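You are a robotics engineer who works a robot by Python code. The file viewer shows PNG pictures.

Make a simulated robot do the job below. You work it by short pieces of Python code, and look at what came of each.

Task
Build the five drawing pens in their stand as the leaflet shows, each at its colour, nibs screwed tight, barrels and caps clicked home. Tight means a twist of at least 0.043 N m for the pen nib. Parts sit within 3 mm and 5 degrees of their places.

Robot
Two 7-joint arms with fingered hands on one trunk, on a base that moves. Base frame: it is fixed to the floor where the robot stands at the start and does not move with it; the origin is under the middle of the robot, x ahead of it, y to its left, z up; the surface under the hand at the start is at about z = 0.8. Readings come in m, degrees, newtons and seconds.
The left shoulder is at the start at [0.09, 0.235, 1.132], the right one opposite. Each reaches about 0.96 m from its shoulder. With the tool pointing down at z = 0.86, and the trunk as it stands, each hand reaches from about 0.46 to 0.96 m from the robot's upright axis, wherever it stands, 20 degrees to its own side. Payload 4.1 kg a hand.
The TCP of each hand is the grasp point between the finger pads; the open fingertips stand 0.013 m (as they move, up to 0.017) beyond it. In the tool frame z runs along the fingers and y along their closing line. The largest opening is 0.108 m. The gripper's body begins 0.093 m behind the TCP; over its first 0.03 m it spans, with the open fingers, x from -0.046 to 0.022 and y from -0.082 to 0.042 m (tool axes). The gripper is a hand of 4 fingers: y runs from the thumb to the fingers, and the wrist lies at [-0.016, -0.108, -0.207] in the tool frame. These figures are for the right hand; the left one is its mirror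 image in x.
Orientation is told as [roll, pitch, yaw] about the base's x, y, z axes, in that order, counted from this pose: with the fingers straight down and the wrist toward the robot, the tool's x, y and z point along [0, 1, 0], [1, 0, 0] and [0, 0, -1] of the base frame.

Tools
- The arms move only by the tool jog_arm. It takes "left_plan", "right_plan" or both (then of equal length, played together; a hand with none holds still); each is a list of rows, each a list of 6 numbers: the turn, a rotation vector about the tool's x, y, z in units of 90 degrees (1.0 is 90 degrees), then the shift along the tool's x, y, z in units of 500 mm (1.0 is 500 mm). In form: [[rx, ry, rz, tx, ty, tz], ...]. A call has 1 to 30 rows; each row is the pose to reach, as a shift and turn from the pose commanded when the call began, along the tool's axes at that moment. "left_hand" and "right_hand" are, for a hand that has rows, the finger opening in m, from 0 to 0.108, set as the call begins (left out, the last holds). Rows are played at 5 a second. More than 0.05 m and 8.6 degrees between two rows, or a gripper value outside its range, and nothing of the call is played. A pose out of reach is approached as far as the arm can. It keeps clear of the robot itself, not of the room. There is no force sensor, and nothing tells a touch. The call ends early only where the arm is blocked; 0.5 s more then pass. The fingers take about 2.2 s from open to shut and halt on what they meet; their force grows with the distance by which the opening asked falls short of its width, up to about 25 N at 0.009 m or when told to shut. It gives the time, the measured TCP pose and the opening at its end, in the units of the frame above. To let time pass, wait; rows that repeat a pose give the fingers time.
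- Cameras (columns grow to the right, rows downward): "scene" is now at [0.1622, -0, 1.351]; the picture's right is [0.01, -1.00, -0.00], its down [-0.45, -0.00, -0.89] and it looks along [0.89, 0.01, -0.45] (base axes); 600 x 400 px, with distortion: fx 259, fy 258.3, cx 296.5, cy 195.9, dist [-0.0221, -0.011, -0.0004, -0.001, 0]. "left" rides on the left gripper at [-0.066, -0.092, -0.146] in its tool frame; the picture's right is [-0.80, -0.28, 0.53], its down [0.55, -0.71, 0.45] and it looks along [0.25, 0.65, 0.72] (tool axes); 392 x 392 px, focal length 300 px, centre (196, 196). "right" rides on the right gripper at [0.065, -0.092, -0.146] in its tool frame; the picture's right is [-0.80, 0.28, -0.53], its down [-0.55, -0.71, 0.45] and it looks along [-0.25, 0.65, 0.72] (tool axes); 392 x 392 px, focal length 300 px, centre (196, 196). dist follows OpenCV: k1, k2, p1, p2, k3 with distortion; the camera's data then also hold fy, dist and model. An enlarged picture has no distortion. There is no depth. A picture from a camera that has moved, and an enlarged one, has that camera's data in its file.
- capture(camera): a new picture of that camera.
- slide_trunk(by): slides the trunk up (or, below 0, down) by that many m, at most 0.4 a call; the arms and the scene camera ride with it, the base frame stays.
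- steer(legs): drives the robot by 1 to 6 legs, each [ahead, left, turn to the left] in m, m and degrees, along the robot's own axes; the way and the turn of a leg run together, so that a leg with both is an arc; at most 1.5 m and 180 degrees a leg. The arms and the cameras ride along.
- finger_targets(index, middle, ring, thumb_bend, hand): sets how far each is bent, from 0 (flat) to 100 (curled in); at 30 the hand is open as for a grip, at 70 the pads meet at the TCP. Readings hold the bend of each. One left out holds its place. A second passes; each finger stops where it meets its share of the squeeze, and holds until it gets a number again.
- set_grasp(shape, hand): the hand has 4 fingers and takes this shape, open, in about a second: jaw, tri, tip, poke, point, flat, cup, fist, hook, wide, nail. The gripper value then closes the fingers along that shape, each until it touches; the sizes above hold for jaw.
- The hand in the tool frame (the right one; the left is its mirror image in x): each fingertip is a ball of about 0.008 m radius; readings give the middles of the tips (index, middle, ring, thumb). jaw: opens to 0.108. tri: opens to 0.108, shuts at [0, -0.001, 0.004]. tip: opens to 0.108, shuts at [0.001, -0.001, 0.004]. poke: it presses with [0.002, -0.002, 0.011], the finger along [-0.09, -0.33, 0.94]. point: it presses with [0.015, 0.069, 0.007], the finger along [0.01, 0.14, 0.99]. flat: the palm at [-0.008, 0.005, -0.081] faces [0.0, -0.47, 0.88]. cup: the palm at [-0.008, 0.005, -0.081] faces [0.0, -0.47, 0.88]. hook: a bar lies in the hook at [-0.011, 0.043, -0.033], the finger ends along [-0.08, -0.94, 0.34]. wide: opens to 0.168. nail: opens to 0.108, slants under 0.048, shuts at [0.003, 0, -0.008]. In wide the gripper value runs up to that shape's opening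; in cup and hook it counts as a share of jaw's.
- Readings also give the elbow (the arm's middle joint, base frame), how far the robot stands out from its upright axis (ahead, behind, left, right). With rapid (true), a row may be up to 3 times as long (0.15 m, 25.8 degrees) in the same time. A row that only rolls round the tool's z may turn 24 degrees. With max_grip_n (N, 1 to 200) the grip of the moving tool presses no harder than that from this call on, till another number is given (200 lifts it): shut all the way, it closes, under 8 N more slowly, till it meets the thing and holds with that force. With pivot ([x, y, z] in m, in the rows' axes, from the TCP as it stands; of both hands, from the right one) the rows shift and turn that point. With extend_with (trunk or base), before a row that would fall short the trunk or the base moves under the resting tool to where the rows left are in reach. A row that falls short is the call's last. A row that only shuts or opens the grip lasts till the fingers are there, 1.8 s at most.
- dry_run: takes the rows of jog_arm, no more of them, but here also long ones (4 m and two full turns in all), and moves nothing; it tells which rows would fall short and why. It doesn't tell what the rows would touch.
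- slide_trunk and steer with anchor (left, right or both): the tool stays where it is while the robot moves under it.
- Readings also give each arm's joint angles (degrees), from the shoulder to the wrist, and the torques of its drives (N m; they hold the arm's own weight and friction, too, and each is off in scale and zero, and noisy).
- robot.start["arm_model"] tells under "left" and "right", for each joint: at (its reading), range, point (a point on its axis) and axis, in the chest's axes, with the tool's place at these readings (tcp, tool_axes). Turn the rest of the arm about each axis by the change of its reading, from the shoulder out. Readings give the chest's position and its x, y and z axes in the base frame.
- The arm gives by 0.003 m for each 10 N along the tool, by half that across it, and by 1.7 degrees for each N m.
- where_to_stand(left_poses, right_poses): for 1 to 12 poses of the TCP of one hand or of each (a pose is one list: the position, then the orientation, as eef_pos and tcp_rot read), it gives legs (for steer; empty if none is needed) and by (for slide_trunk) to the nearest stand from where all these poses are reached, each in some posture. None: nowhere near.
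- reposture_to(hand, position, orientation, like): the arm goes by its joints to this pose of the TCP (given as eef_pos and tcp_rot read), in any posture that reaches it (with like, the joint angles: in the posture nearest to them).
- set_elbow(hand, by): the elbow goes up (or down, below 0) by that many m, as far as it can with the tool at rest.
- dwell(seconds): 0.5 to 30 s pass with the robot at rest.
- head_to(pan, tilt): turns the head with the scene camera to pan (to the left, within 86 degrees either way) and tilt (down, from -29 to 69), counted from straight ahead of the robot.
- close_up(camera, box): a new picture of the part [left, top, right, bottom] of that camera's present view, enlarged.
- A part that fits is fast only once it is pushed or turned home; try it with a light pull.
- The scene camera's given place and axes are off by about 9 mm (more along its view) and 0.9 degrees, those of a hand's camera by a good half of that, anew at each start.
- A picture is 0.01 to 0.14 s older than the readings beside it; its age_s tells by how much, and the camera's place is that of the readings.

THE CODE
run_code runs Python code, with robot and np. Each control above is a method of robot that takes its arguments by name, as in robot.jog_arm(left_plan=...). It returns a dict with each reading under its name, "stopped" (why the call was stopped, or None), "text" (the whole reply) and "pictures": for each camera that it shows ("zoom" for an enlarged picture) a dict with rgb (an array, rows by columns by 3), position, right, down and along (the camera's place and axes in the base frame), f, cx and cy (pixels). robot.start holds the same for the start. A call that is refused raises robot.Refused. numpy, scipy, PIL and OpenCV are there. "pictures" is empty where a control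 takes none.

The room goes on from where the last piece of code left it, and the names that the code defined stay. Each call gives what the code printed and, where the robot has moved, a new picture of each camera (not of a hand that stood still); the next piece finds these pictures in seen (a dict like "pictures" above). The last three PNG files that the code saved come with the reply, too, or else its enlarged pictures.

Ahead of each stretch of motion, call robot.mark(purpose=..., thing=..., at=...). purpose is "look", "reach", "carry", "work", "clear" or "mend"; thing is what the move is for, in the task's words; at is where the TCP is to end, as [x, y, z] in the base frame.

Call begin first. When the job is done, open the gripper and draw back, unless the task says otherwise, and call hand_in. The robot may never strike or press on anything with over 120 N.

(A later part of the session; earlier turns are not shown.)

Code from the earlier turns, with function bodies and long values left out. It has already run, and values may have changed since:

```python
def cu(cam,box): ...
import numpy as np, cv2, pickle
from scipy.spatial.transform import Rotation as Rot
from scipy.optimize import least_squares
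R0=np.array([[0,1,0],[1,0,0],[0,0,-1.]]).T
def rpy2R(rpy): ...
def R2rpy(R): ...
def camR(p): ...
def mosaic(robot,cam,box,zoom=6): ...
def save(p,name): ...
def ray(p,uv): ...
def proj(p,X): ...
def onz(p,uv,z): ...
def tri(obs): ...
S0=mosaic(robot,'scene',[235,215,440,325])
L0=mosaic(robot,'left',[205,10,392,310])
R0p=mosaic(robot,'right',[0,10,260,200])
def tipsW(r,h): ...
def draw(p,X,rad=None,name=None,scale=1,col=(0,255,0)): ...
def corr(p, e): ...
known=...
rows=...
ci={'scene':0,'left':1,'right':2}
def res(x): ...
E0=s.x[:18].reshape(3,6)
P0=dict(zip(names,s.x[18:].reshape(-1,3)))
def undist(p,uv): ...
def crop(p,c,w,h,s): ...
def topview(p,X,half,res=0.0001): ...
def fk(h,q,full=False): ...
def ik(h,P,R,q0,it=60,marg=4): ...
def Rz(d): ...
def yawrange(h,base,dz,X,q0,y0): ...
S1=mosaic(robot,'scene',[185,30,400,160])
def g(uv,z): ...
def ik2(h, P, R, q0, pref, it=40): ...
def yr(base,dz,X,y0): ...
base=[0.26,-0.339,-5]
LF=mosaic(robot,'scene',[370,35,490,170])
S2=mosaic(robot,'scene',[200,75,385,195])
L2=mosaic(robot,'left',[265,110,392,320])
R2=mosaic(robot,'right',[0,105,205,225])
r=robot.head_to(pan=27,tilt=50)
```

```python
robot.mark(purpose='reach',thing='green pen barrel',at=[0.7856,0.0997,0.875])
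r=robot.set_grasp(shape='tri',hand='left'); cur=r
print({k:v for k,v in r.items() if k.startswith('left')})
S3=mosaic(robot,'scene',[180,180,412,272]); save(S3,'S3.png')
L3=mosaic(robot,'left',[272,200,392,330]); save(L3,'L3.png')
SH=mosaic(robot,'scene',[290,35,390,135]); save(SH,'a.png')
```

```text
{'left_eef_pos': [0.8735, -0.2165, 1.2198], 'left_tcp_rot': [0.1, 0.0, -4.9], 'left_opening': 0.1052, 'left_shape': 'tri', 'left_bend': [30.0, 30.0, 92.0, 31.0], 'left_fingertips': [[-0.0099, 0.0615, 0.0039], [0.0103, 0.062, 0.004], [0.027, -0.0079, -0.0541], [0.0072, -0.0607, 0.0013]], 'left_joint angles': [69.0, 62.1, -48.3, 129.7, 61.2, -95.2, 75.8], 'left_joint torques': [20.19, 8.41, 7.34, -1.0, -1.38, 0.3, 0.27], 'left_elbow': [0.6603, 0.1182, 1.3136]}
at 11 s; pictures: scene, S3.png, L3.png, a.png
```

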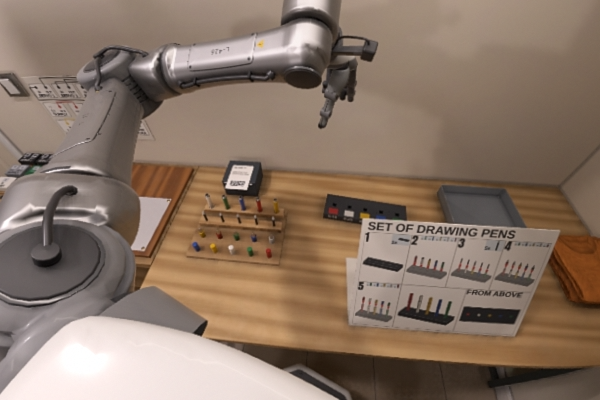

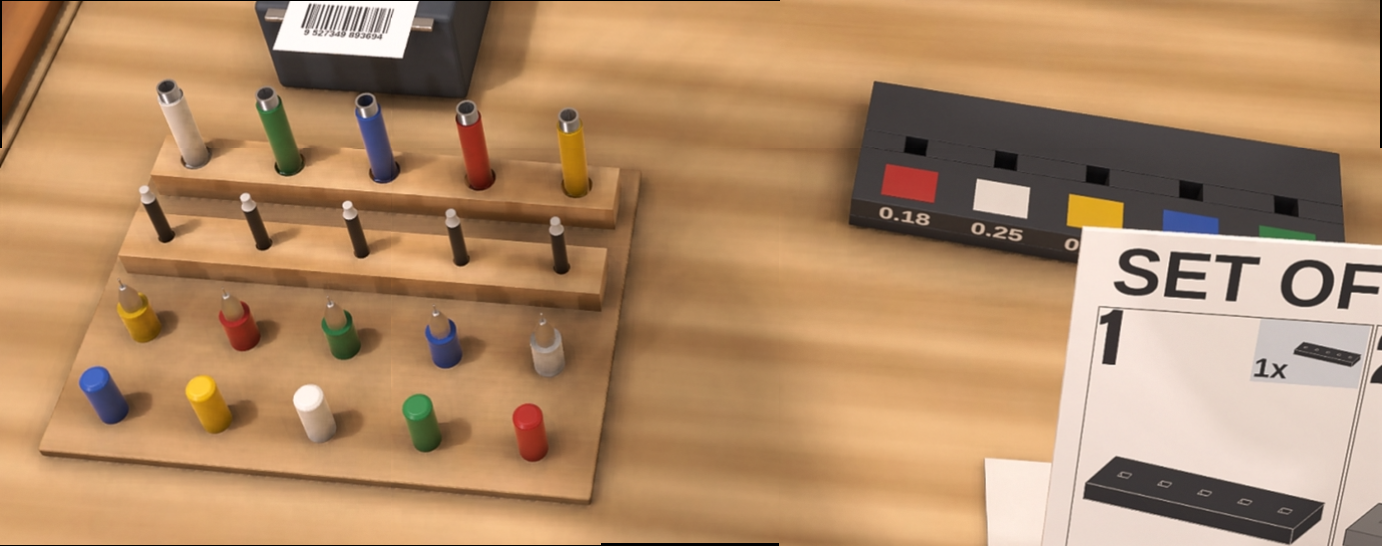

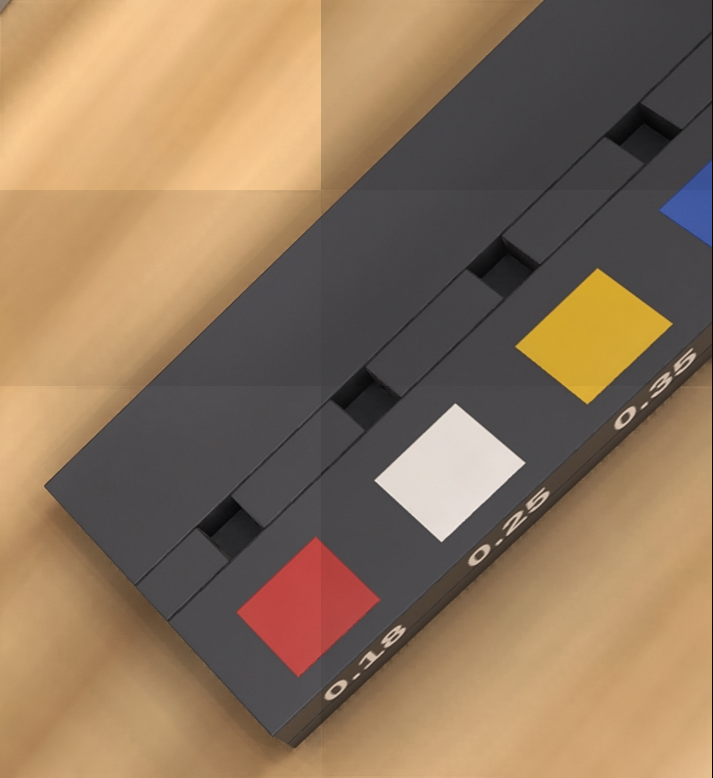

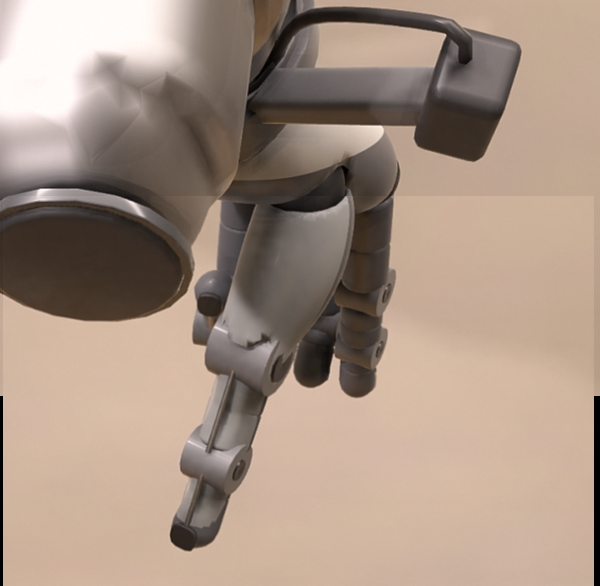

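```python
src4=r'''
from scipy.ndimage import gaussian_filter1d, map_coordinates
def basis(a):
    a=np.asarray(a,float);a=a/np.linalg.norm(a); u=np.cross(a,[0,1,0] if abs(a[1])<0.9 else [1,0,0]);u/=np.linalg.norm(u); return u,np.cross(a,u),a
UP=np.array([0,0,1.])
def c_circle(p,C,r,a=UP,arc=(-180,180),n=36):
    # arc in degrees, 0 = side facing the camera
    a=np.asarray(a,float)/np.linalg.norm(a); u=p['position']-C;u=u-a*(u@a);u/=np.linalg.norm(u);v=np.cross(a,u)
    th=np.radians(np.linspace(arc[0],arc[1],n,endpoint=(arc[1]-arc[0]<360)))[:,None]
    return C+r*(np.cos(th)*u+np.sin(th)*v), -np.sin(th)*u+np.cos(th)*v
def c_sil(p,C,r,s0,s1,a=UP,n=12,sides=(1,-1)):
    a=np.asarray(a,float)/np.linalg.norm(a); u=p['position']-C;u=u-a*(u@a);d=np.linalg.norm(u);u/=d;v=np.cross(a,u)
    c=r/d;s=np.sqrt(1-c*c); P=[];T=[]
    for sg in sides:
        P.append(C+r*(c*u+sg*s*v)+np.linspace(s0,s1,n)[:,None]*a);T.append(np.tile(a*sg,(n,1)))
    return np.vstack(P),np.vstack(T)
def c_rect(C,yaw,w,h,n=8,sides=(0,1,2,3)):
    R=Rz(yaw);co=[C+R@np.array([sx*w/2,sy*h/2,0]) for sx,sy in((1,-1),(1,1),(-1,1),(-1,-1))];P=[];T=[]
    for i in sides:
        a,b=co[i],co[(i+1)%4]; P.append(a+np.linspace(.15,.85,n)[:,None]*(b-a));T.append(np.tile((b-a)/np.linalg.norm(b-a),(n,1)))
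    return np.vstack(P),np.vstack(T)
def cat(*cs): return np.vstack([c[0] for c in cs]),np.vstack([c[1] for c in cs])
def pn(p,cur):
    uv=proj(p,cur[0]);t=proj(p,cur[0]+1e-4*cur[1])-uv;t/=np.linalg.norm(t,axis=1)[:,None]
    return uv,np.stack([t[:,1],-t[:,0]],1),t
def profiles(p,uv,nn,t,W,step=0.25):
    s=np.arange(-W,W+1e-6,step); im=p['rgb']; acc=0
    for k in (-1.5,0,1.5):
        q=(uv[:,None]+s[None,:,None]*nn[:,None]+k*t[:,None]).astype(np.float32)
        acc=acc+np.sqrt(cv2.remap(im,q[...,0],q[...,1],cv2.INTER_CUBIC,borderMode=cv2.BORDER_REPLICATE).astype(float)+8)*16/3
    g=np.linalg.norm(gaussian_filter1d(acc,0.8/step,axis=1,order=1),axis=2)/step
    return s,g
def fit(pics,fn,x0,sig,Ws=(8,4,2.5),minG=2.0,coarse=None):
    # fn(p,x)->(points,tangents); sig: prior sigma per parameter
    x0=np.array(x0,float);x=x0.copy();sig=np.array(sig,float)
    if coarse is not None:
        best=-1
        G=[]
        for p in pics:
            f=np.sqrt(p['rgb'].astype(np.float32)+8)*16; f=cv2.GaussianBlur(f,(0,0),1.2); G.append((cv2.Sobel(f,cv2.CV_32F,1,0)/8,cv2.Sobel(f,cv2.CV_32F,0,1)/8))
        for dx in coarse:
            xx=x0.copy();xx[:len(dx)]+=dx;sc=0
            for p,(gx,gy) in zip(pics,G):
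                uv,nn,t=pn(p,fn(p,xx));H,Wd=gx.shape[:2];i=np.clip(np.round(uv).astype(int),0,[Wd-1,H-1])
                sc+=np.sqrt(np.minimum(np.linalg.norm(gx[i[:,1],i[:,0]]*nn[:,:1]+gy[i[:,1],i[:,0]]*nn[:,1:],axis=1),25)).sum()
            if sc>best:best=sc;x=xx
    for W in Ws:
        M=[]
        for p in pics:
            uv,nn,t=pn(p,fn(p,x));s,g=profiles(p,uv,nn,t,W+1)
            gw=g*np.exp(-0.5*(s/(W*1.0))**2);i=gw.argmax(1)
            for _ in range(6):
                ii=np.arange(len(i));up=g[ii,np.minimum(i+1,len(s)-1)]>g[ii,i];dn=g[ii,np.maximum(i-1,0)]>g[ii,i];i=i+up*1-(dn&~up)*1
            H,Wd=p['rgb'].shape[:2]
            ok=(g[ii,i]>minG)&(i>0)&(i<len(s)-1)&(uv[:,0]>4)&(uv[:,1]>4)&(uv[:,0]<Wd-4)&(uv[:,1]<H-4)
            M.append((uv+s[i][:,None]*nn,nn,ok))
        def rs(y):
            xx=x0+y*sig
            return np.concatenate([(((proj(p,fn(p,xx)[0])-m)*nn).sum(1))[ok] for p,(m,nn,ok) in zip(pics,M)]+[y*0.3])
        o=least_squares(rs,(x-x0)/sig,loss='cauchy',f_scale=max(0.6,W/4));x=x0+o.x*sig
    e=o.fun[:-len(x)]; tot=sum(len(m[2]) for m in M)
    return x,dict(inl=round(float((np.abs(e)<1.2).sum()/tot),2),med=round(float(np.median(np.abs(e))),2) if len(e) else 9,M=M)
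def grid(rng,step):
    g=np.arange(-rng,rng+1e-9,step);return [np.array([a,b]) for a in g for b in g]
def crop(p,c,w,h,s):
    A=np.array([[s,0,-(c[0]-w/2)*s],[0,s,-(c[1]-h/2)*s]],float)
    q=dict(p); q['rgb']=cv2.warpAffine(p['rgb'],A,(int(round(w*s)),int(round(h*s))),flags=cv2.INTER_CUBIC); q['f']=p['f']*s; q['cx']=p['cx']*s+A[0,2]; q['cy']=p['cy']*s+A[1,2]
    return q
def show(p,cur,size=300,half=None,C=None,gam=0.8):
    uv=proj(p,cur[0]);c=(uv.min(0)+uv.max(0))/2 if C is None else proj(p,C)
    w=max(np.ptp(uv,axis=0))*1.35+10 if half is None else 2*half*p['f']/np.linalg.norm(cur[0].mean(0)-p['position'])
    q=crop(p,c,w,w,size/w);im=(255*(q['rgb']/255.)**gam).astype(np.uint8)
    for u in proj(q,cur[0]): cv2.circle(im,tuple(int(round(v*16)) for v in u),16,(0,255,255),-1,cv2.LINE_AA,4)
    return im
def sheet(ims,name,cols=5):
    ims=list(ims)
    while len(ims)%cols: ims.append(np.zeros_like(ims[0]))
    save(np.vstack([np.hstack(ims[i:i+cols]) for i in range(0,len(ims),cols)]),name)
def inview(p,X,m=25):
    uv=proj(p,X);H,W=p['rgb'].shape[:2];return m<uv[0]<W-m and m<uv[1]<H-m
'''
open('h.py','a').write(src4); exec(src4)
PICS={'S0':S0,'L0':L0,'R0':R0p,'S1':S1,'S2':S2,'L2':L2,'R2':R2,'S3':S3,'L3':L3}
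OBS={}
E=E0.copy();P=dict(P0)
def cp(n): return corr(PICS[n],E[ci[PICS[n]['cam']]])
def f_bore(p,x,z): 
    C=np.array([x[0],x[1],z]);return cat(c_circle(p,C,x[2],n=30),c_circle(p,C,x[3],arc=(100,260),n=14))
ims=[]
for n in PICS:
    p=cp(n)
    for k in rows['b']:
        if not inview(p,P[k]): continue
        z=P[k][2]; pc=crop(p,proj(p,P[k]),160,160,1)
        x,inf=fit([pc],lambda p,x:f_bore(p,x,z),[P[k][0],P[k][1],0.00425,0.0055],[0.004,0.004,0.0002,0.0002],Ws=(2.5,2,1.5),coarse=grid(0.006,0.0004))
        OBS[n,k]=proj(p,np.array([x[0],x[1],z])); ims.append(show(pc,f_bore(pc,x,z),200)); print(n,k,np.round((x[:2]-P[k][:2])*1000,1),np.round(x[2:]*1000,2),inf['inl'],inf['med'])
sheet(ims,'a.png',7)
L3c=cp('L3')
q=np.array([onz(L3c,uv,0.828) for uv in [(455,403),(525,463),(442,541),(374,481)]]);print(q,np.linalg.norm(q-np.roll(q,1,0),axis=1),q.mean(0))
q=np.array([onz(L3c,uv,0.828) for uv in [(365,368),(402,398),(366,431),(330,401)]]);print(q,np.linalg.norm(q-np.roll(q,1,0),axis=1),q.mean(0))
```

```text
S0 bW [0.8 0.1] [4.08 4.08] 1.0 0.01
S0 bG [ 0.6 -0.1] [4.   5.75] 1.0 0.02
S0 bB [ 0.9 -0.1] [4.   5.77] 1.0 0.01
S0 bR [ 1.1 -0. ] [4.09 4.09] 1.0 0.04
S0 bY [ 0.8 -0. ] [4.15 4.18] 1.0 0.02
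L0 bW [0.5 0.3] [4.29 5.56] 1.0 0.01
L0 bG [0.3 0.1] [4.28 5.64] 1.0 0.01
L0 bB [0.5 0.1] [4.26 5.54] 1.0 0.05
L0 bR [0.6 0.1] [4.3  5.51] 1.0 0.01
L0 bY [0.2 0. ] [4.3  5.51] 1.0 0.01
R0 bY [ 0.1 -0.1] [4.26 5.53] 1.0 0.01
S1 bW [1.1 0.3] [4.07 4.1 ] 1.0 0.01
S1 bG [1.  0.2] [4.07 5.7 ] 1.0 0.12
S1 bB [1.3 0.4] [4.   5.71] 1.0 0.05
S1 bR [1.6 0.6] [4.13 4.15] 1.0 0.02
S1 bY [1.2 0.8] [4.22 4.24] 1.0 0.03
S2 bW [ 2.  -0.1] [4.1  4.15] 1.0 0.01
S2 bG [ 1.5 -0.4] [4.02 5.73] 1.0 0.04
S2 bB [ 1.9 -0.2] [3.93 5.74] 1.0 0.04
S2 bR [ 2.  -0.1] [4.1  4.13] 1.0 0.01
S2 bY [ 1.7 -0.2] [4.11 4.15] 1.0 0.03
L2 bW [-0.1  1.5] [4.25 5.52] 1.0 0.01
L2 bG [-0.3  1.2] [4.27 5.54] 1.0 0.01
L2 bB [-0.1  1.2] [4.2  5.52] 1.0 0.03
L2 bR [-0.2  1.4] [4.25 5.54] 1.0 0.01
L2 bY [-0.6  1.4] [4.25 5.52] 1.0 0.02
S3 bW [2.2 0.1] [4.13 4.17] 1.0 0.01
S3 bG [ 1.9 -0. ] [4.13 4.14] 1.0 0.02
S3 bB [2.1 0.2] [3.97 5.7 ] 1.0 0.01
S3 bR [2.  0.4] [4.05 5.69] 1.0 0.02
S3 bY [1.5 0.4] [4.1  4.16] 1.0 0.01
[[ 0.9263 -0.3011  0.828 ]
 [ 0.9044 -0.3048  0.828 ]
 [ 0.8994 -0.2755  0.828 ]
 [ 0.9209 -0.2713  0.828 ]] [0.0303 0.0222 0.0297 0.022 ] [ 0.9128 -0.2882  0.828 ]
[[ 0.947  -0.2886  0.828 ]
 [ 0.9349 -0.2911  0.828 ]
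 [ 0.9329 -0.2779  0.828 ]
 [ 0.9448 -0.2754  0.828 ]] [0.0134 0.0124 0.0133 0.0122] [ 0.9399 -0.2832  0.828 ]
at 11 s; pictures: a.png
```

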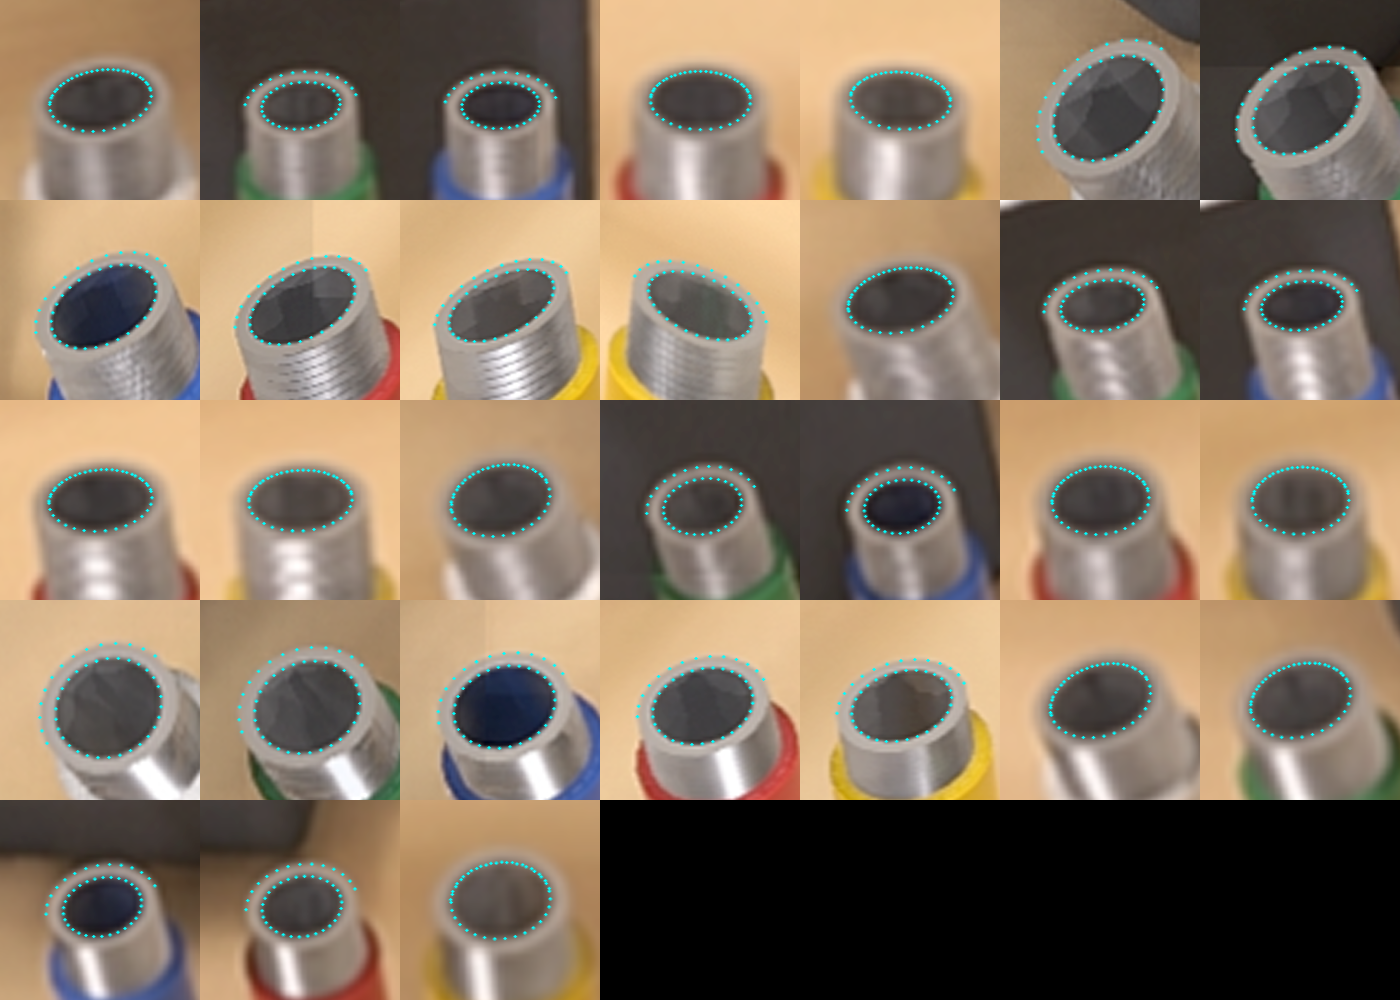

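```python
t=open('h.py').read()
t=t.replace("M.append((uv+s[i][:,None]*nn,nn,ok))","j=np.clip(i,1,len(s)-2);ga,gb,gc=g[ii,j-1],g[ii,j],g[ii,j+1];sub=np.clip(0.5*(ga-gc)/np.minimum(ga-2*gb+gc,-1e-6),-1,1)*0.25\n            M.append((uv+(s[i]+sub)[:,None]*nn,nn,ok))")
open('h.py','w').write(t); exec(t)
syaw=9.7
for k in rows['h']: P['p'+k[1]]=P[k]+Rz(syaw)@np.array([-0.0275,0,0])
ims=[]
for n in PICS:
    p=cp(n)
    for c in 'RWYBG':
        if n in('S3','R2') and c in 'YBG' and not (n=='R2' and c!='G'): pk=False
        elif n=='R0' and c in 'BG': pk=False
        else: pk=True
        k='p'+c; off=np.zeros(2)
        if pk and inview(p,P[k],60 if n[0]!='S' else 25):
            z=P[k][2]; pc=crop(p,proj(p,P[k]),260,260,1)
            fn=lambda p,x:c_rect(np.array([x[0],x[1],z]),x[2],x[3],x[4])
            x,inf=fit([pc],fn,[P[k][0],P[k][1],syaw,0.022,0.030],[0.004,0.004,2,0.001,0.001],Ws=(4,2,1.5),coarse=grid(0.006,0.0006))
            OBS[n,k]=proj(p,np.array([x[0],x[1],z])); ims.append(show(pc,fn(pc,x),140)); off=x[:2]-P[k][:2]; print(n,k,np.round(off*1000,1),round(x[2],1),np.round(x[3:]*1000,2),inf['inl'],inf['med'])
        k='h'+c
        if inview(p,P[k]) and not(n=='R0' and c=='G'):
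            z=P[k][2]; pc=crop(p,proj(p,P[k]),200,200,1)
            fn=lambda p,x:c_rect(np.array([x[0],x[1],z]),syaw,x[2],x[3])
            x,inf=fit([pc],fn,[P[k][0]+off[0],P[k][1]+off[1],0.0128,0.0128],[0.004,0.004,0.001,0.001],Ws=(3,2,1.5),coarse=grid(0.003,0.0005),minG=1)
            OBS[n,k]=proj(p,np.array([x[0],x[1],z])); ims.append(show(pc,fn(pc,x),140,gam=0.5)); print(n,k,np.round((x[:2]-P[k][:2])*1000,1),np.round(x[2:]*1000,2),inf['inl'],inf['med'])
sheet(ims,'a.png',10)
```

```text
S0 pR [ 0.7 -0.6] 9.7 [22.62 30.54] 1.0 0.03
S0 hR [ 0.4 -0.3] [12.25 12.75] 1.0 0.04
S0 pW [ 0.7 -0.6] 10.0 [22.89 30.76] 1.0 0.03
S0 hW [ 0.5 -0.2] [12.4  12.82] 1.0 0.03
S0 pY [ 0.8 -0.6] 9.9 [22.77 30.71] 1.0 0.04
S0 hY [ 0.6 -0.3] [12.39 12.81] 1.0 0.03
S0 pB [ 1.3 -0.8] 9.8 [22.47 30.46] 1.0 0.05
S0 hB [ 0.9 -0.2] [12.52 12.78] 1.0 0.06
S0 pG [ 1.4 -1. ] 10.0 [22.22 30.29] 1.0 0.04
S0 hG [ 0.9 -0.4] [12.54 12.68] 1.0 0.05
R0 pR [-0.2  0.1] 9.7 [22.71 30.5 ] 1.0 0.03
R0 hR [-0.1  0.1] [12.55 12.69] 1.0 0.08
R0 pW [-0.4  0. ] 9.7 [22.98 30.64] 1.0 0.03
R0 hW [-0.2  0.1] [12.59 12.84] 1.0 0.05
R0 pY [-0.4 -0.1] 9.6 [22.94 30.65] 1.0 0.03
R0 hY [-0.3  0. ] [12.6  12.82] 1.0 0.04
R0 hB [-0.2  0. ] [12.63 12.8 ] 1.0 0.04
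S1 pR [2.6 0.4] 10.0 [22.39 30.46] 1.0 0.03
S1 hR [1.9 0.8] [12.3  12.86] 1.0 0.04
S1 pW [2.6 0.6] 10.1 [22.71 30.65] 1.0 0.04
S1 hW [2.2 1. ] [12.36 12.84] 1.0 0.02
S1 pY [2.9 0.6] 10.1 [22.55 30.63] 1.0 0.04
S1 hY [2.5 1. ] [12.4  12.81] 1.0 0.03
S1 pB [3.6 0.5] 9.9 [22.21 30.39] 1.0 0.04
S1 hB [2.9 1.1] [12.45 12.79] 1.0 0.03
S1 pG [3.8 0.3] 9.9 [22.1  30.34] 1.0 0.04
S1 hG [3.2 0.9] [12.55 12.78] 1.0 0.04
S2 pR [ 2.  -0.1] 10.1 [22.46 30.45] 1.0 0.03
S2 hR [1.7 0.2] [12.39 12.8 ] 1.0 0.04
S2 pW [2.  0.1] 10.0 [22.67 30.61] 1.0 0.03
S2 hW [1.9 0.4] [12.39 12.83] 1.0 0.03
S2 pY [2.2 0.1] 9.9 [22.55 30.58] 1.0 0.02
S2 hY [2.1 0.5] [12.5 12.8] 1.0 0.02
S2 pB [2.7 0.2] 10.0 [22.22 30.42] 1.0 0.02
S2 hB [2.4 0.6] [12.51 12.76] 1.0 0.04
S2 pG [ 2.9 -0. ] 10.0 [22.14 30.29] 1.0 0.04
S2 hG [2.6 0.6] [12.64 12.77] 1.0 0.01
R2 pR [1.2 1.9] 9.7 [22.73 30.57] 1.0 0.04
R2 hR [1.4 2. ] [12.69 12.55] 1.0 0.06
R2 pW [1.1 1.9] 9.7 [22.92 30.71] 1.0 0.03
R2 hW [1.4 1.9] [12.61 12.81] 1.0 0.06
R2 pY [1.1 1.8] 9.7 [22.86 30.69] 1.0 0.04
R2 hY [1.4 1.9] [12.66 12.74] 1.0 0.04
R2 pB [1.2 1.8] 9.8 [22.56 30.49] 1.0 0.06
R2 hB [1.5 1.9] [12.6  12.73] 1.0 0.05
R2 hG [1.5 1.8] [12.63 12.67] 1.0 0.03
S3 pR [0.9 1.5] 9.9 [22.39 30.31] 1.0 0.02
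S3 hR [1.  1.4] [12.22 12.48] 1.0 0.07
S3 pW [0.9 1.7] 9.8 [22.59 30.32] 1.0 0.03
S3 hW [1.  1.8] [12.35 12.61] 1.0 0.05
S3 hY [1.1 1.9] [12.46 12.81] 1.0 0.03
S3 hB [1.3 2.1] [12.57 12.93] 1.0 0.07
S3 hG [1.3 2.2] [12.58 12.86] 1.0 0.05
L3 pR [-3.1  1.5] 9.9 [22.1  30.13] 1.0 0.06
L3 hR [-2.8  1.8] [13.17 13.18] 1.0 0.09
L3 pW [-3.   1.7] 9.9 [22.24 30.24] 1.0 0.02
L3 hW [-2.6  1.8] [13.07 13.14] 0.97 0.2
L3 pY [-2.9  1.8] 9.9 [22.2 30.2] 1.0 0.03
L3 hY [-2.5  2. ] [13.07 13.18] 1.0 0.13
L3 hB [-2.3  2.3] [13.11 13.17] 1.0 0.17
at 11 s; pictures: a.png
```

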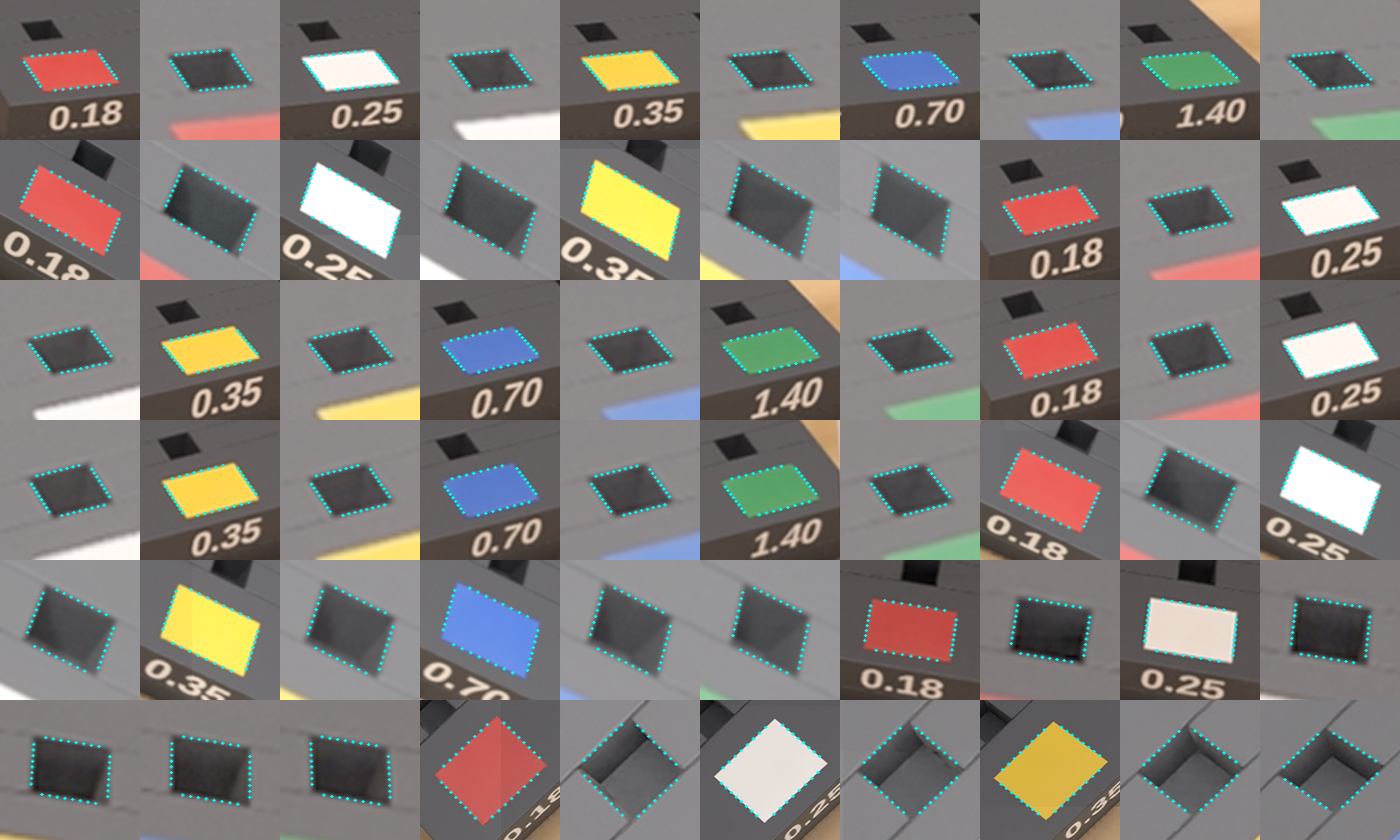

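```python
src5=r'''
from scipy.sparse import lil_matrix
ci={'scene':0,'left':1,'right':2}
DP={}
def cp(n):
    p=PICS[n]; return corr(p,E[ci[p['cam']]]+DP.get(n,0))
def cc(p): return corr(p,E[ci[p['cam']]])
def bundle(known=(),verbose=True,extra=None):
    global E,DP
    pts=sorted({k for n,k in OBS}); pcs=sorted({n for n,k in OBS})
    ip={k:i for i,k in enumerate(pts)}
    by={n:([ip[k] for (m,k) in OBS if m==n],np.array([OBS[m,k] for (m,k) in OBS if m==n])) for n in pcs}
    npc=len(pcs)
    grp={}
    for k in pts:
        if len(k)==2: grp.setdefault(k[0],[]).append(ip[k])
    def rs(x):
        Ee=x[:18].reshape(3,6);D=x[18:18+6*npc].reshape(-1,6);Q=x[18+6*npc:].reshape(-1,3);r=[]
        for j,n in enumerate(pcs):
            p=PICS[n];q=corr(p,Ee[ci[p['cam']]]+D[j]);i,uv=by[n]
            r.append(((proj(q,Q[i])-uv)/(0.4 if p['cam']=='scene' else 0.7)).ravel())
            r.append(D[j]/([0.0012]*3+[0.0005]*3))
        for g_,i in grp.items(): r.append((Q[i,2]-Q[i,2].mean())/0.00015)
        for g_ in 'hp':
            i=[ip[g_+c] for c in 'RWYBG']; r.append((np.diff(Q[i,:2],2,axis=0)/0.0001).ravel())
        for p,uv,X in known: r.append((proj(corr(p,Ee[ci[p['cam']]]),X)-uv)/4)
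        r.append((Ee/np.array([[0.012]*3+[0.008,0.008,0.02],[0.007]*3+[0.005]*3,[0.007]*3+[0.005]*3])).ravel())
        r.append(((Q-Q0)/0.02).ravel())
        if extra: r.append(extra(Ee,dict(zip(pts,Q))))
        return np.concatenate(r)
    Q0=np.array([P[k] for k in pts])
    o=least_squares(rs,np.r_[E.ravel(),np.concatenate([DP.get(n,np.zeros(6)) for n in pcs]),Q0.ravel()],x_scale=0.001,loss='soft_l1',f_scale=2,max_nfev=25)
    x=o.x;E=x[:18].reshape(3,6);DP=dict(zip(pcs,x[18:18+6*npc].reshape(-1,6)))
    for k,X in zip(pts,x[18+6*npc:].reshape(-1,3)): P[k]=X
    cov=np.linalg.inv(o.jac.T@o.jac);sd=np.sqrt(np.diag(cov))
    if verbose:
        print('cost',round(o.cost,1),'n',len(o.fun));print(np.c_[np.degrees(E[:,:3]),E[:,3:]*1000]);print('sd',np.c_[np.degrees(sd[:18].reshape(3,6)[:,:3]),sd[:18].reshape(3,6)[:,3:]*1000])
        for n in pcs:
            i,uv=by[n];e=proj(cp(n),np.array([P[pts[a]] for a in i]))-uv
            print(n,len(i),'rms',np.round(np.sqrt((e**2).mean()),2),'max',pts[i[np.abs(e).max(1).argmax()]],np.round(np.abs(e).max(),1),np.round(np.degrees(DP[n][:3]),2),np.round(DP[n][3:]*1000,1))
        print('pt sd mm',np.round(sd[18+6*npc:].reshape(-1,3).mean(0)*1000,2))
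'''
open('h.py','a').write(src5); exec(src5)
bundle(known)
for k in rows['b']+rows['h']+['pR']: print(k,P[k])
ims=[]
for k,zc in (('kY',0.827),('nR',0.833),('c3',0.85),('bB',0.86)):
    for n in ('L0','S1','S3'):
        p=cp(n);X=P[k].copy();X[2]=zc;w=0.075*p['f']/np.linalg.norm(X-p['position'])
        ims.append(crop(p,proj(p,X),w,w,400/w)['rgb'])
sheet([ims[i] for i in (0,3,6,9,1,4,7,10,2,5,8,11)],'a.png',4)
```

```text
cost 16.6 n 340
[[  0.7245  -0.72     0.2615   2.3988  -6.1323 -25.6982]
 [ -0.1634   0.1826   0.4505   6.661    4.5557   1.7472]
 [ -0.4277   0.0706  -0.5071   0.207    0.9429   9.8692]]
sd [[0.0968 0.088  0.0706 1.2394 0.9587 1.0308]
 [0.1531 0.2122 0.0922 1.842  1.5358 1.5445]
 [0.1922 0.1735 0.1322 2.0068 2.1396 1.3599]]
L0 5 rms 0.14 max bW 0.3 [-0.02 -0.01  0.02] [-0.   0.1  0. ]
L2 5 rms 0.09 max bR 0.2 [ 0.01  0.04 -0.02] [ 0.2 -0.1 -0.1]
L3 7 rms 0.14 max hR 0.4 [ 0.01 -0.02  0.01] [-0.1  0.   0.1]
R0 8 rms 0.08 max hR 0.2 [ 0.06 -0.01 -0.  ] [-0.1 -0.3 -0.1]
R2 9 rms 0.1 max hR 0.2 [-0.08  0.01 -0.01] [0.1 0.3 0.1]
S0 15 rms 0.09 max bY 0.3 [ 0.04 -0.02  0.04] [ 0.2 -0.1  0.4]
S1 15 rms 0.06 max bY 0.2 [-0.02 -0.01 -0.  ] [-0.1  0.2 -0.1]
S2 15 rms 0.09 max bW 0.2 [-0.04  0.    0.01] [-0.1  0.2 -0.1]
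S3 12 rms 0.07 max hR 0.2 [-0.    0.02 -0.02] [ 0.  -0.  -0.1]
pt sd mm [1.4  0.93 1.55]
bW [0.7716 0.1539 0.8922]
bG [0.7874 0.1002 0.8922]
bB [0.8033 0.0465 0.8922]
bR [ 0.8191 -0.0073  0.8922]
bY [ 0.8349 -0.061   0.8923]
hR [ 0.9338 -0.232   0.8295]
hW [ 0.9427 -0.2832  0.8295]
hY [ 0.9516 -0.3345  0.8295]
hB [ 0.9604 -0.3857  0.8295]
hG [ 0.9693 -0.4369  0.8295]
pR [ 0.9063 -0.2368  0.83  ]
at 11 s; pictures: a.png
```

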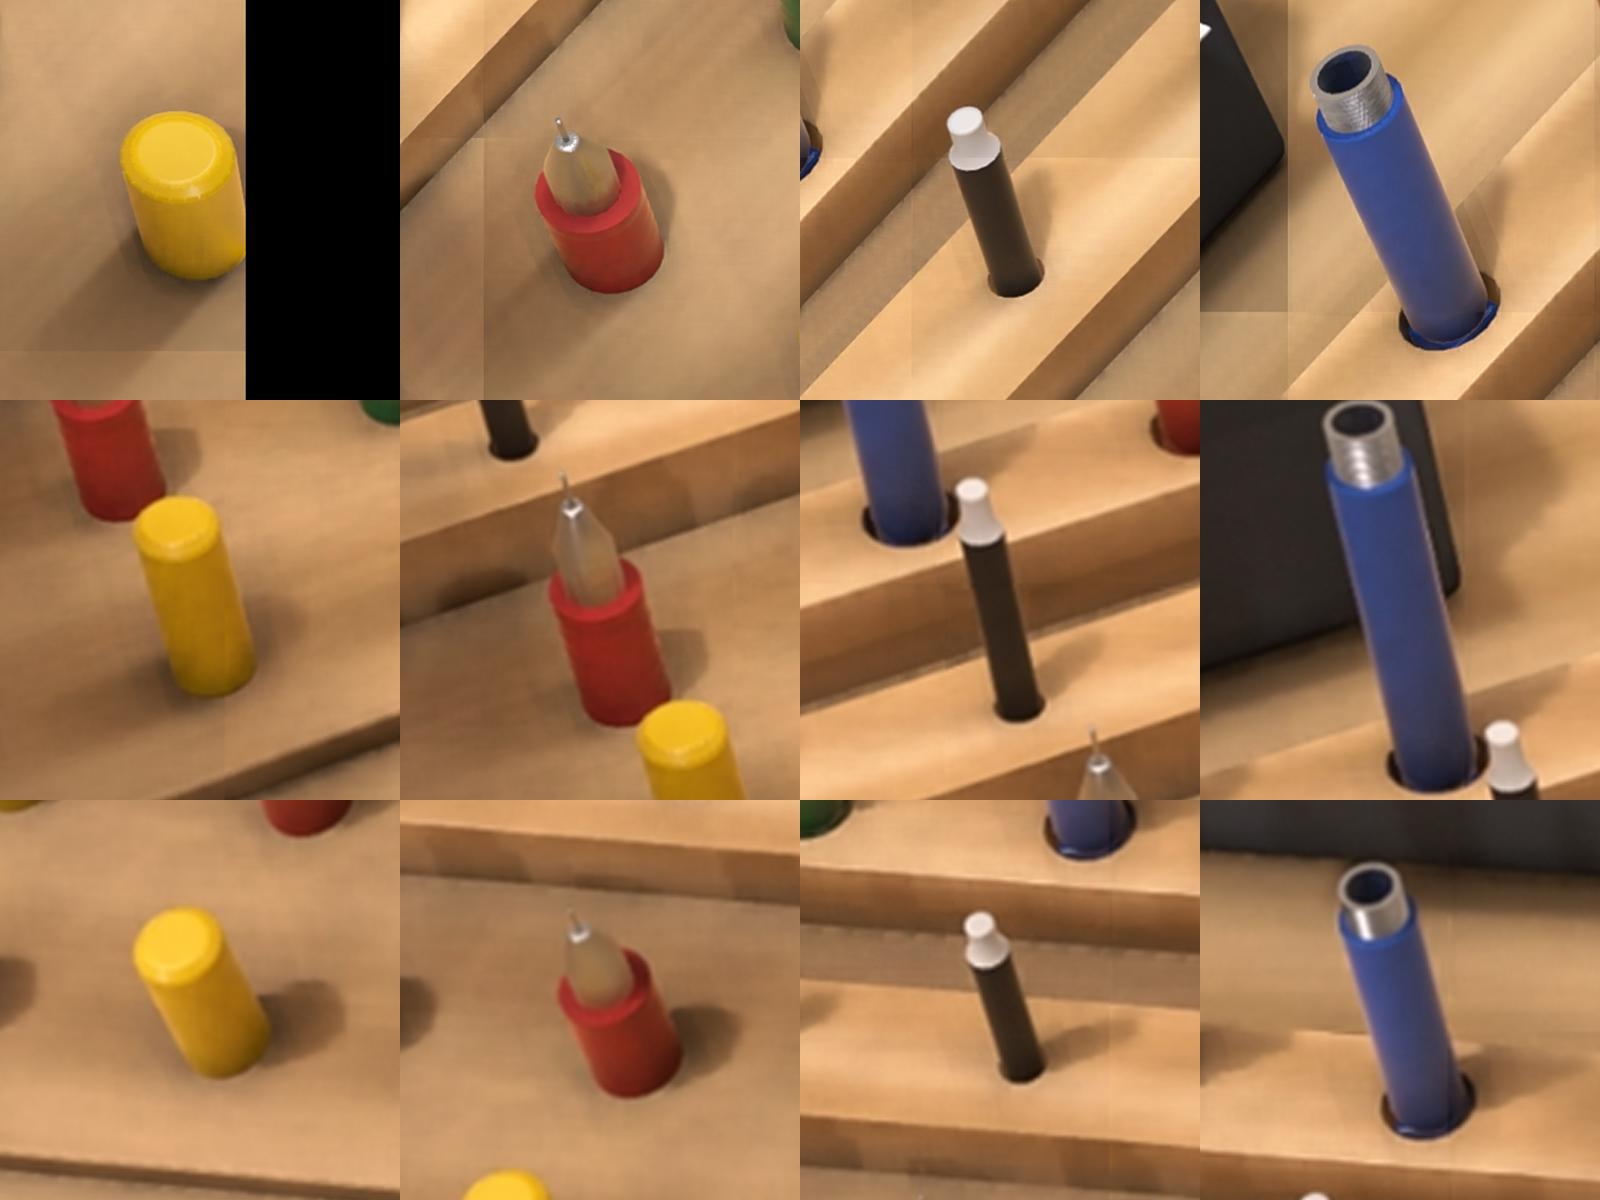

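```python
def V(*a): return np.array(a,float)
def m_cap(p,x): # x,y,zb,zt,r
    C=V(x[0],x[1],0)
    return cat(c_sil(p,C,x[4],x[2]+0.002,x[3]-0.004,n=10),c_circle(p,C+UP*x[2],x[4],arc=(-70,70),n=10),c_circle(p,C+UP*(x[3]-0.0008),x[4]-0.0006,arc=(120,240),n=10))
def m_nib(p,x):
    C=V(x[0],x[1],0)
    return cat(c_sil(p,C,x[4],x[2]+0.002,x[3]-0.002,n=8),c_circle(p,C+UP*x[2],x[4],arc=(-70,70),n=10),c_circle(p,C+UP*x[3],x[4],arc=(90,125),n=5),c_circle(p,C+UP*x[3],x[4],arc=(235,270),n=5),c_circle(p,C+UP*x[3],x[5],arc=(-60,60),n=8))
def m_car(p,x): # x,y,zshoulder,zt,r,rt
    C=V(x[0],x[1],0)
    return cat(c_sil(p,C,x[4],x[2]-0.024,x[2]-0.002,n=10),c_circle(p,C+UP*x[2],x[4],arc=(-60,60),n=8),c_circle(p,C+UP*x[3],x[5],arc=(100,260),n=8))
def m_bar(p,x): # x,y,zshoulder,zt,r
    C=V(x[0],x[1],0)
    return cat(c_sil(p,C,x[4],x[2]-0.042,x[2]-0.002,n=14),c_circle(p,C+UP*x[2],0.0055,arc=(-60,60),n=8),c_circle(p,C+UP*x[3],0.00425,n=16))
DIM={};ims=[]
for row,fn,d0,sg in (('k',m_cap,[0.810,0.845,0.008],[.002,.002,.001]),('n',m_nib,[0.810,0.834,0.0085,0.0055],[.002,.002,.001,.001]),('c',m_car,[0.863,0.871,0.0037,0.0024],[.002,.002,.0005,.0005]),('b',m_bar,[0.884,0.8922,0.0067],[.002,.002,.0005])):
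    for k in rows[row]:
        X=P[k]+(V(0.0018,0.0007,0) if row!='b' else 0)
        Xm=V(X[0],X[1],(d0[0]+d0[1])/2)
        ns=[n for n in ('L0','L2','S0','S1','S2','S3') if inview(cp(n),Xm,45)]
        pcs=[crop(cp(n),proj(cp(n),Xm),420,420,1) for n in ns]
        x,inf=fit(pcs,fn,[X[0],X[1]]+d0,[.003,.003]+sg,Ws=(6,4,2.5,2),coarse=grid(0.002,0.0005))
        DIM[k]=x;print(k,len(ns),np.round(x*1000,2),inf['inl'],inf['med']); ims.append(show(pcs[0],fn(pcs[0],x),280))
sheet(ims,'a.png',5)
```

```text
kB 6 [623.39 110.15 808.44 844.09   7.5 ] 0.93 0.47
kY 5 [639.13  56.43 808.33 844.32   7.35] 0.9 0.44
kW 4 [654.72   2.57 808.89 844.31   7.63] 0.93 0.22
kG 4 [670.76 -51.1  808.53 844.1    7.3 ] 1.0 0.18
kR 4 [ 686.63 -104.81  808.59  844.23    7.27] 1.0 0.2
nY 6 [671.1  124.19 809.13 833.82   8.1    5.08] 0.91 0.29
nR 6 [686.85  70.47 808.91 834.07   7.99   5.16] 0.95 0.31
nG 5 [702.83  16.82 808.49 834.17   7.84   5.34] 0.95 0.25
nB 4 [718.67 -36.91 808.53 834.29   7.74   5.43] 1.0 0.2
nW 4 [734.44 -90.68 809.01 834.02   8.16   5.08] 0.99 0.14
c1 6 [718.89 138.36 862.48 871.04   3.53   2.57] 0.98 0.23
c2 6 [734.72  84.68 862.61 871.13   3.63   2.54] 0.97 0.27
c3 6 [750.58  30.95 862.56 871.05   3.61   2.57] 0.96 0.22
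c4 6 [766.41 -22.82 862.67 871.12   3.66   2.54] 0.97 0.26
c5 4 [782.29 -76.54 862.43 871.07   3.44   2.41] 0.99 0.16
bW 6 [771.42 153.81 884.35 892.36   7.04] 0.96 0.23
bG 6 [787.47 100.18 884.01 892.1    6.62] 0.9 0.32
bB 6 [803.25  46.49 884.08 892.18   6.78] 0.95 0.4
bR 6 [819.11  -7.25 884.05 892.21   6.71] 0.99 0.17
bY 6 [834.87 -60.98 884.16 892.3    6.67] 0.97 0.29
at 11 s; pictures: a.png
```

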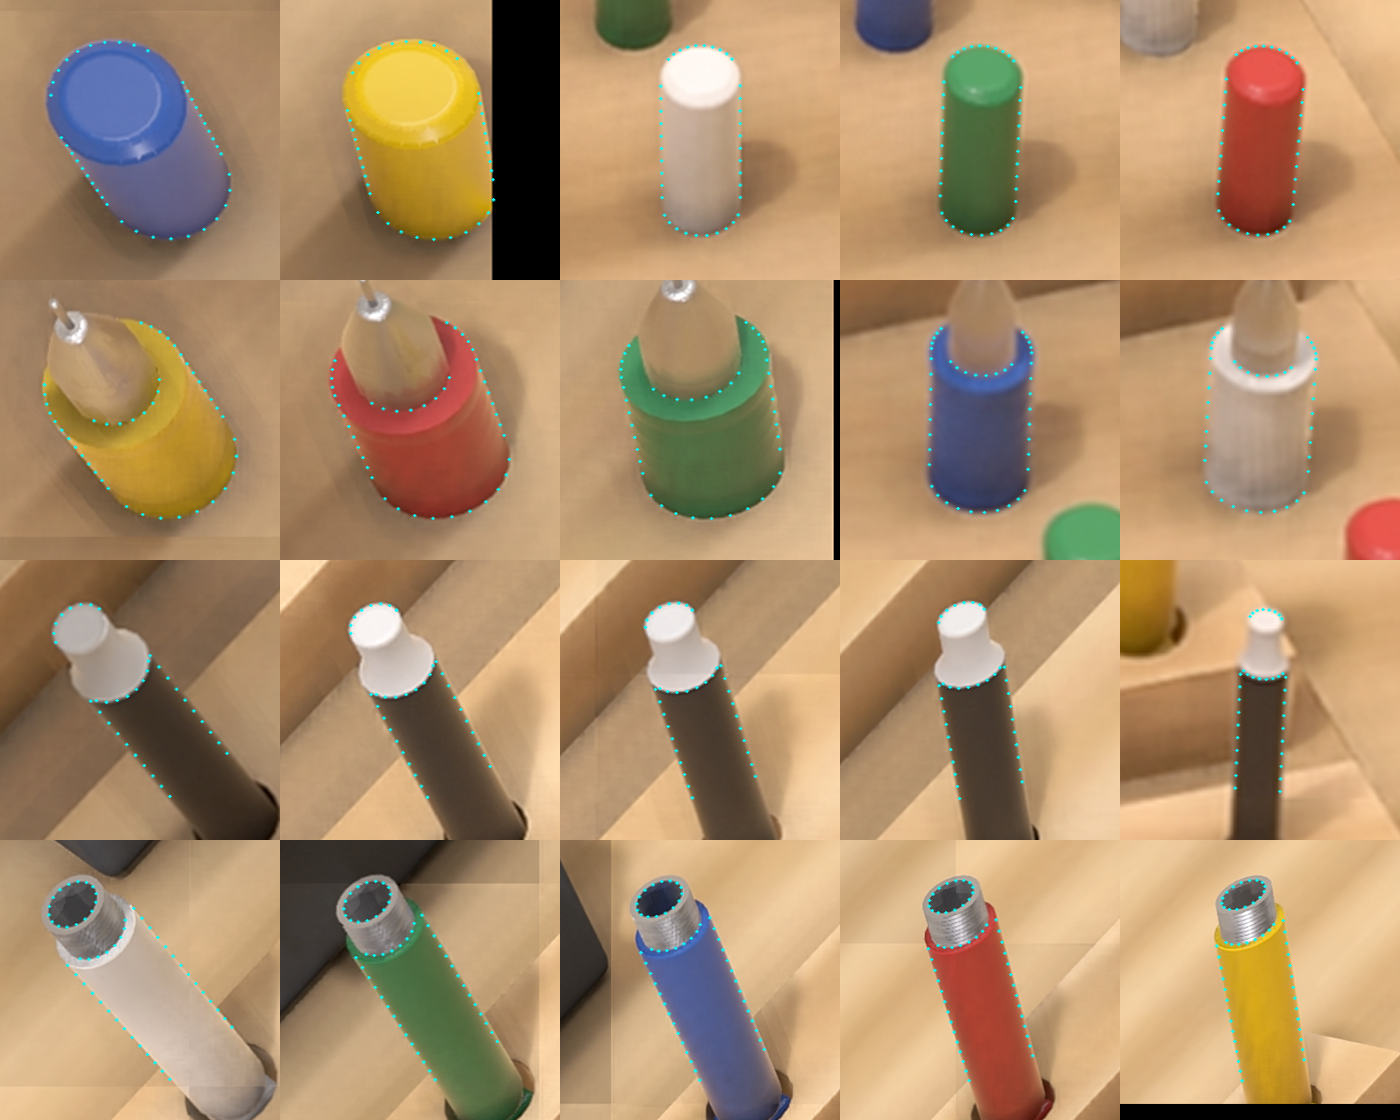

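```python
src6=r'''
from scipy.ndimage import uniform_filter1d
def V(*a): return np.array(a,float)
def pose(r,h='left'): return np.array(r[h+'_eef_pos']),rpy2R(r[h+'_tcp_rot'])
def YR(y): return Rz(y)@R0
def path(P0_,R0_,wps,v=0.2,w=38,acc=0.45,blend=0.03,vend=None):
    # wps: list of (P,R); returns poses at 5 Hz, corners rounded, speed ramped
    Ps=[np.array(P0_)]+[np.array(a,float) for a,b in wps];Rs=[R0_]+[b for a,b in wps]
    rv=np.array([Rot.from_matrix(b@R0_.T).as_rotvec() for b in Rs]);Q=np.c_[np.array(Ps),rv*(v/np.radians(w))]
    seg=np.linalg.norm(np.diff(Q,axis=0),axis=1);L=np.r_[0,np.cumsum(seg)]
    if L[-1]<1e-7: return [(Ps[-1],Rs[-1])]
    def at(s): return np.array([np.interp(s,L,Q[:,j]) for j in range(6)])
    def pt(s):
        for i in range(1,len(L)-1):
            b=min(blend,seg[i-1]/2,seg[i]/2)
            if abs(s-L[i])<b:
                u=(s-L[i]+b)/(2*b);return (1-u)**2*at(L[i]-b)+2*u*(1-u)*Q[i]+u*u*at(L[i]+b)
        return at(s)
    ss=np.linspace(0,L[-1],400);sm=(ss[1:]+ss[:-1])/2
    vv=np.minimum(v,np.minimum(np.sqrt(2*acc*sm),np.sqrt(2*acc*0.6*(L[-1]-sm))))
    tt=np.r_[0,np.cumsum(np.diff(ss)/vv)];n=max(1,int(np.ceil(tt[-1]/0.2)))
    out=[]
    for s in np.interp(np.arange(1,n+1)/n*tt[-1],tt,ss):
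        q=pt(s);out.append((q[:3],Rot.from_rotvec(q[3:]/(v/np.radians(w))).as_matrix()@R0_))
    return out
def torows(ps):
    Pc,Rc=CMD
    return [list(np.r_[np.degrees(Rot.from_matrix(Rc.T@R).as_rotvec())/90,Rc.T@(X-Pc)/0.5]) for X,R in ps]
LEAF=[V(0.733,-0.334,1.064),V(0.856,-0.736,1.064),V(0.59,-0.383,0.803)]
def segd(X,a,b):
    t=np.clip((X-a)@(b-a)/((b-a)@(b-a)),0,1);return np.linalg.norm(X-a-t*(b-a))
def leafd(X):
    u=LEAF[1]-LEAF[0];v=LEAF[2]-LEAF[0];v=v-u*(u@v)/(u@u)
    a=np.clip((X-LEAF[0])@u/(u@u),0,1);b=np.clip((X-LEAF[0])@v/(v@v),0,1);return np.linalg.norm(X-LEAF[0]-a*u-b*v)
def clear(X,R,el=None):
    wr=X+R@V(0.016,-0.108,-0.207);d=dict(wr=leafd(wr)-0.075,cam=leafd(X+R@V(-0.066,-0.092,-0.146))-0.03,hand=min(leafd(X+R@V(0.01,-0.03,-0.1))-0.06,leafd(X)-0.04))
    if el is not None: d['fore']=min(leafd(wr+t*(np.array(el)-wr)) for t in np.linspace(0,1,15))-0.06
    return d
LOG=[]
def play(ps,hand=None,grip=None,quiet=False):
    global CMD,cur
    mc=min(min(clear(X,R).values()) for X,R in ps)
    assert mc>0.012,('leaflet',mc)
    while ps:
        a,ps=ps[:30],ps[30:];kw={}
        if hand is not None: kw['left_hand']=hand
        if grip is not None: kw['max_grip_n']=grip
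        r=robot.jog_arm(left_plan=[[float(v) for v in row] for row in torows(a)],**kw);cur=r;CMD=(a[-1][0].copy(),a[-1][1].copy())
        X,R=pose(r);LOG.append((CMD,X,R,r))
        if not quiet or r['stopped']: print('t',r['t'],'cmd',CMD[0],'err mm',np.round((X-CMD[0])*1000,1),'rot',r['left_tcp_rot'],'open',r['left_opening'],'elb',r['left_elbow'],'q',np.round(r['left_joint angles']).astype(int).tolist(),'clr',round(min(clear(X,R,r['left_elbow']).values()),3),'STOP' if r['stopped'] else '',r['stopped'] or '')
        if r['stopped']: print(r['text']); raise RuntimeError('stopped')
    return r
def go(*wps,hand=None,grip=None,quiet=False,**kw):
    return play(path(CMD[0],CMD[1],[(np.array(a,float),(YR(b) if np.isscalar(b) else b)) for a,b in wps],**kw),hand,grip,quiet)
def grip(op,n=None,quiet=False):
    r=play([CMD],op,n,True)
    if not quiet: print('t',r['t'],'open',r['left_opening'],'bend',r['left_bend'],'tips',np.round(np.array(r['left_fingertips'])[[0,1,3]]*1000,1).tolist(),'err',np.round((pose(r)[0]-CMD[0])*1000,1))
    return r
def boxfor(cam,Xs,m=10):
    p=robot.capture(camera=cam)['pictures'][cam];q=cc(dict(p,cam=cam));uv=proj(q,np.array(Xs))
    W,H=(600,400) if cam=='scene' else (392,392)
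    return [max(0,uv[:,0].min()-m),max(0,uv[:,1].min()-m),min(W,uv[:,0].max()+m),min(H,uv[:,1].max()+m)]
def look(cam,Xs,m=None,zoom=6):
    b=boxfor(cam,Xs,m or (12 if cam=='scene' else 22));W,H=(600,400) if cam=='scene' else (392,392)
    for i,T in ((0,W/zoom),(1,H/zoom)):
        if b[i+2]-b[i]<T: c=(b[i]+b[i+2])/2;b[i]=c-T/2;b[i+2]=c+T/2
    p=mosaic(robot,cam,b,zoom);p['rd']=cur;return p
'''
open('h.py','a').write(src6); exec(src6)
for k in DIM:
    if k[0]!='b': P[k]=V(DIM[k][0],DIM[k][1],DIM[k][3])
print('label',tri([(cp('L0'),(199,719)),(cp('S1'),(145,250))]),tri([(cp('L0'),(420,474)),(cp('S1'),(290,208))]))
CMD=pose(cur)
X=P['bR'].copy();X[2]=0.93
ps=path(*CMD,[(X+V(0,0,0.07),YR(16.4)),(X,YR(16.4))],blend=0.06)
print(len(ps),robot.dry_run(left_plan=[[float(v) for v in r_] for r_ in torows(ps)])['text'])
robot.mark(purpose='reach',thing='red pen barrel',at=[*P['bR'][:2],0.868])
r=play(ps,hand=0.032);print(r['left_fingertips'],r['left_bend'])
```

```text
label (array([0.8257, 0.1246, 0.8782]), [np.float64(0.000380594477277202), np.float64(0.00038059447727731933)]) (array([0.85  , 0.0526, 0.8764]), [np.float64(0.0001180475255268816), np.float64(0.00011804752552705795)])
13 every row is in reach
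left fingertips at the last pose, as now bent (base frame): [[0.878, 0.001, 0.926], [0.873, 0.02, 0.926], [0.802, 0.017, 0.985], [0.757, -0.018, 0.928]]
t 14.3 cmd [ 0.8191 -0.0073  0.93  ] err mm [-2.4  0.5  1.1] rot [-0.2, 0.1, 16.4] open 0.0328 elb [0.4854, 0.2276, 1.2137] q [24, 76, -55, 127, 21, -69, 92] clr 0.209  
[[-0.0101, 0.0232, 0.004], [0.0103, 0.0233, 0.0034], [0.0274, -0.0066, -0.0587], [0.0007, -0.0246, 0.0035]] [58.0, 59.0, 95.0, 58.0]
at 14 s; pictures: scene, left
```

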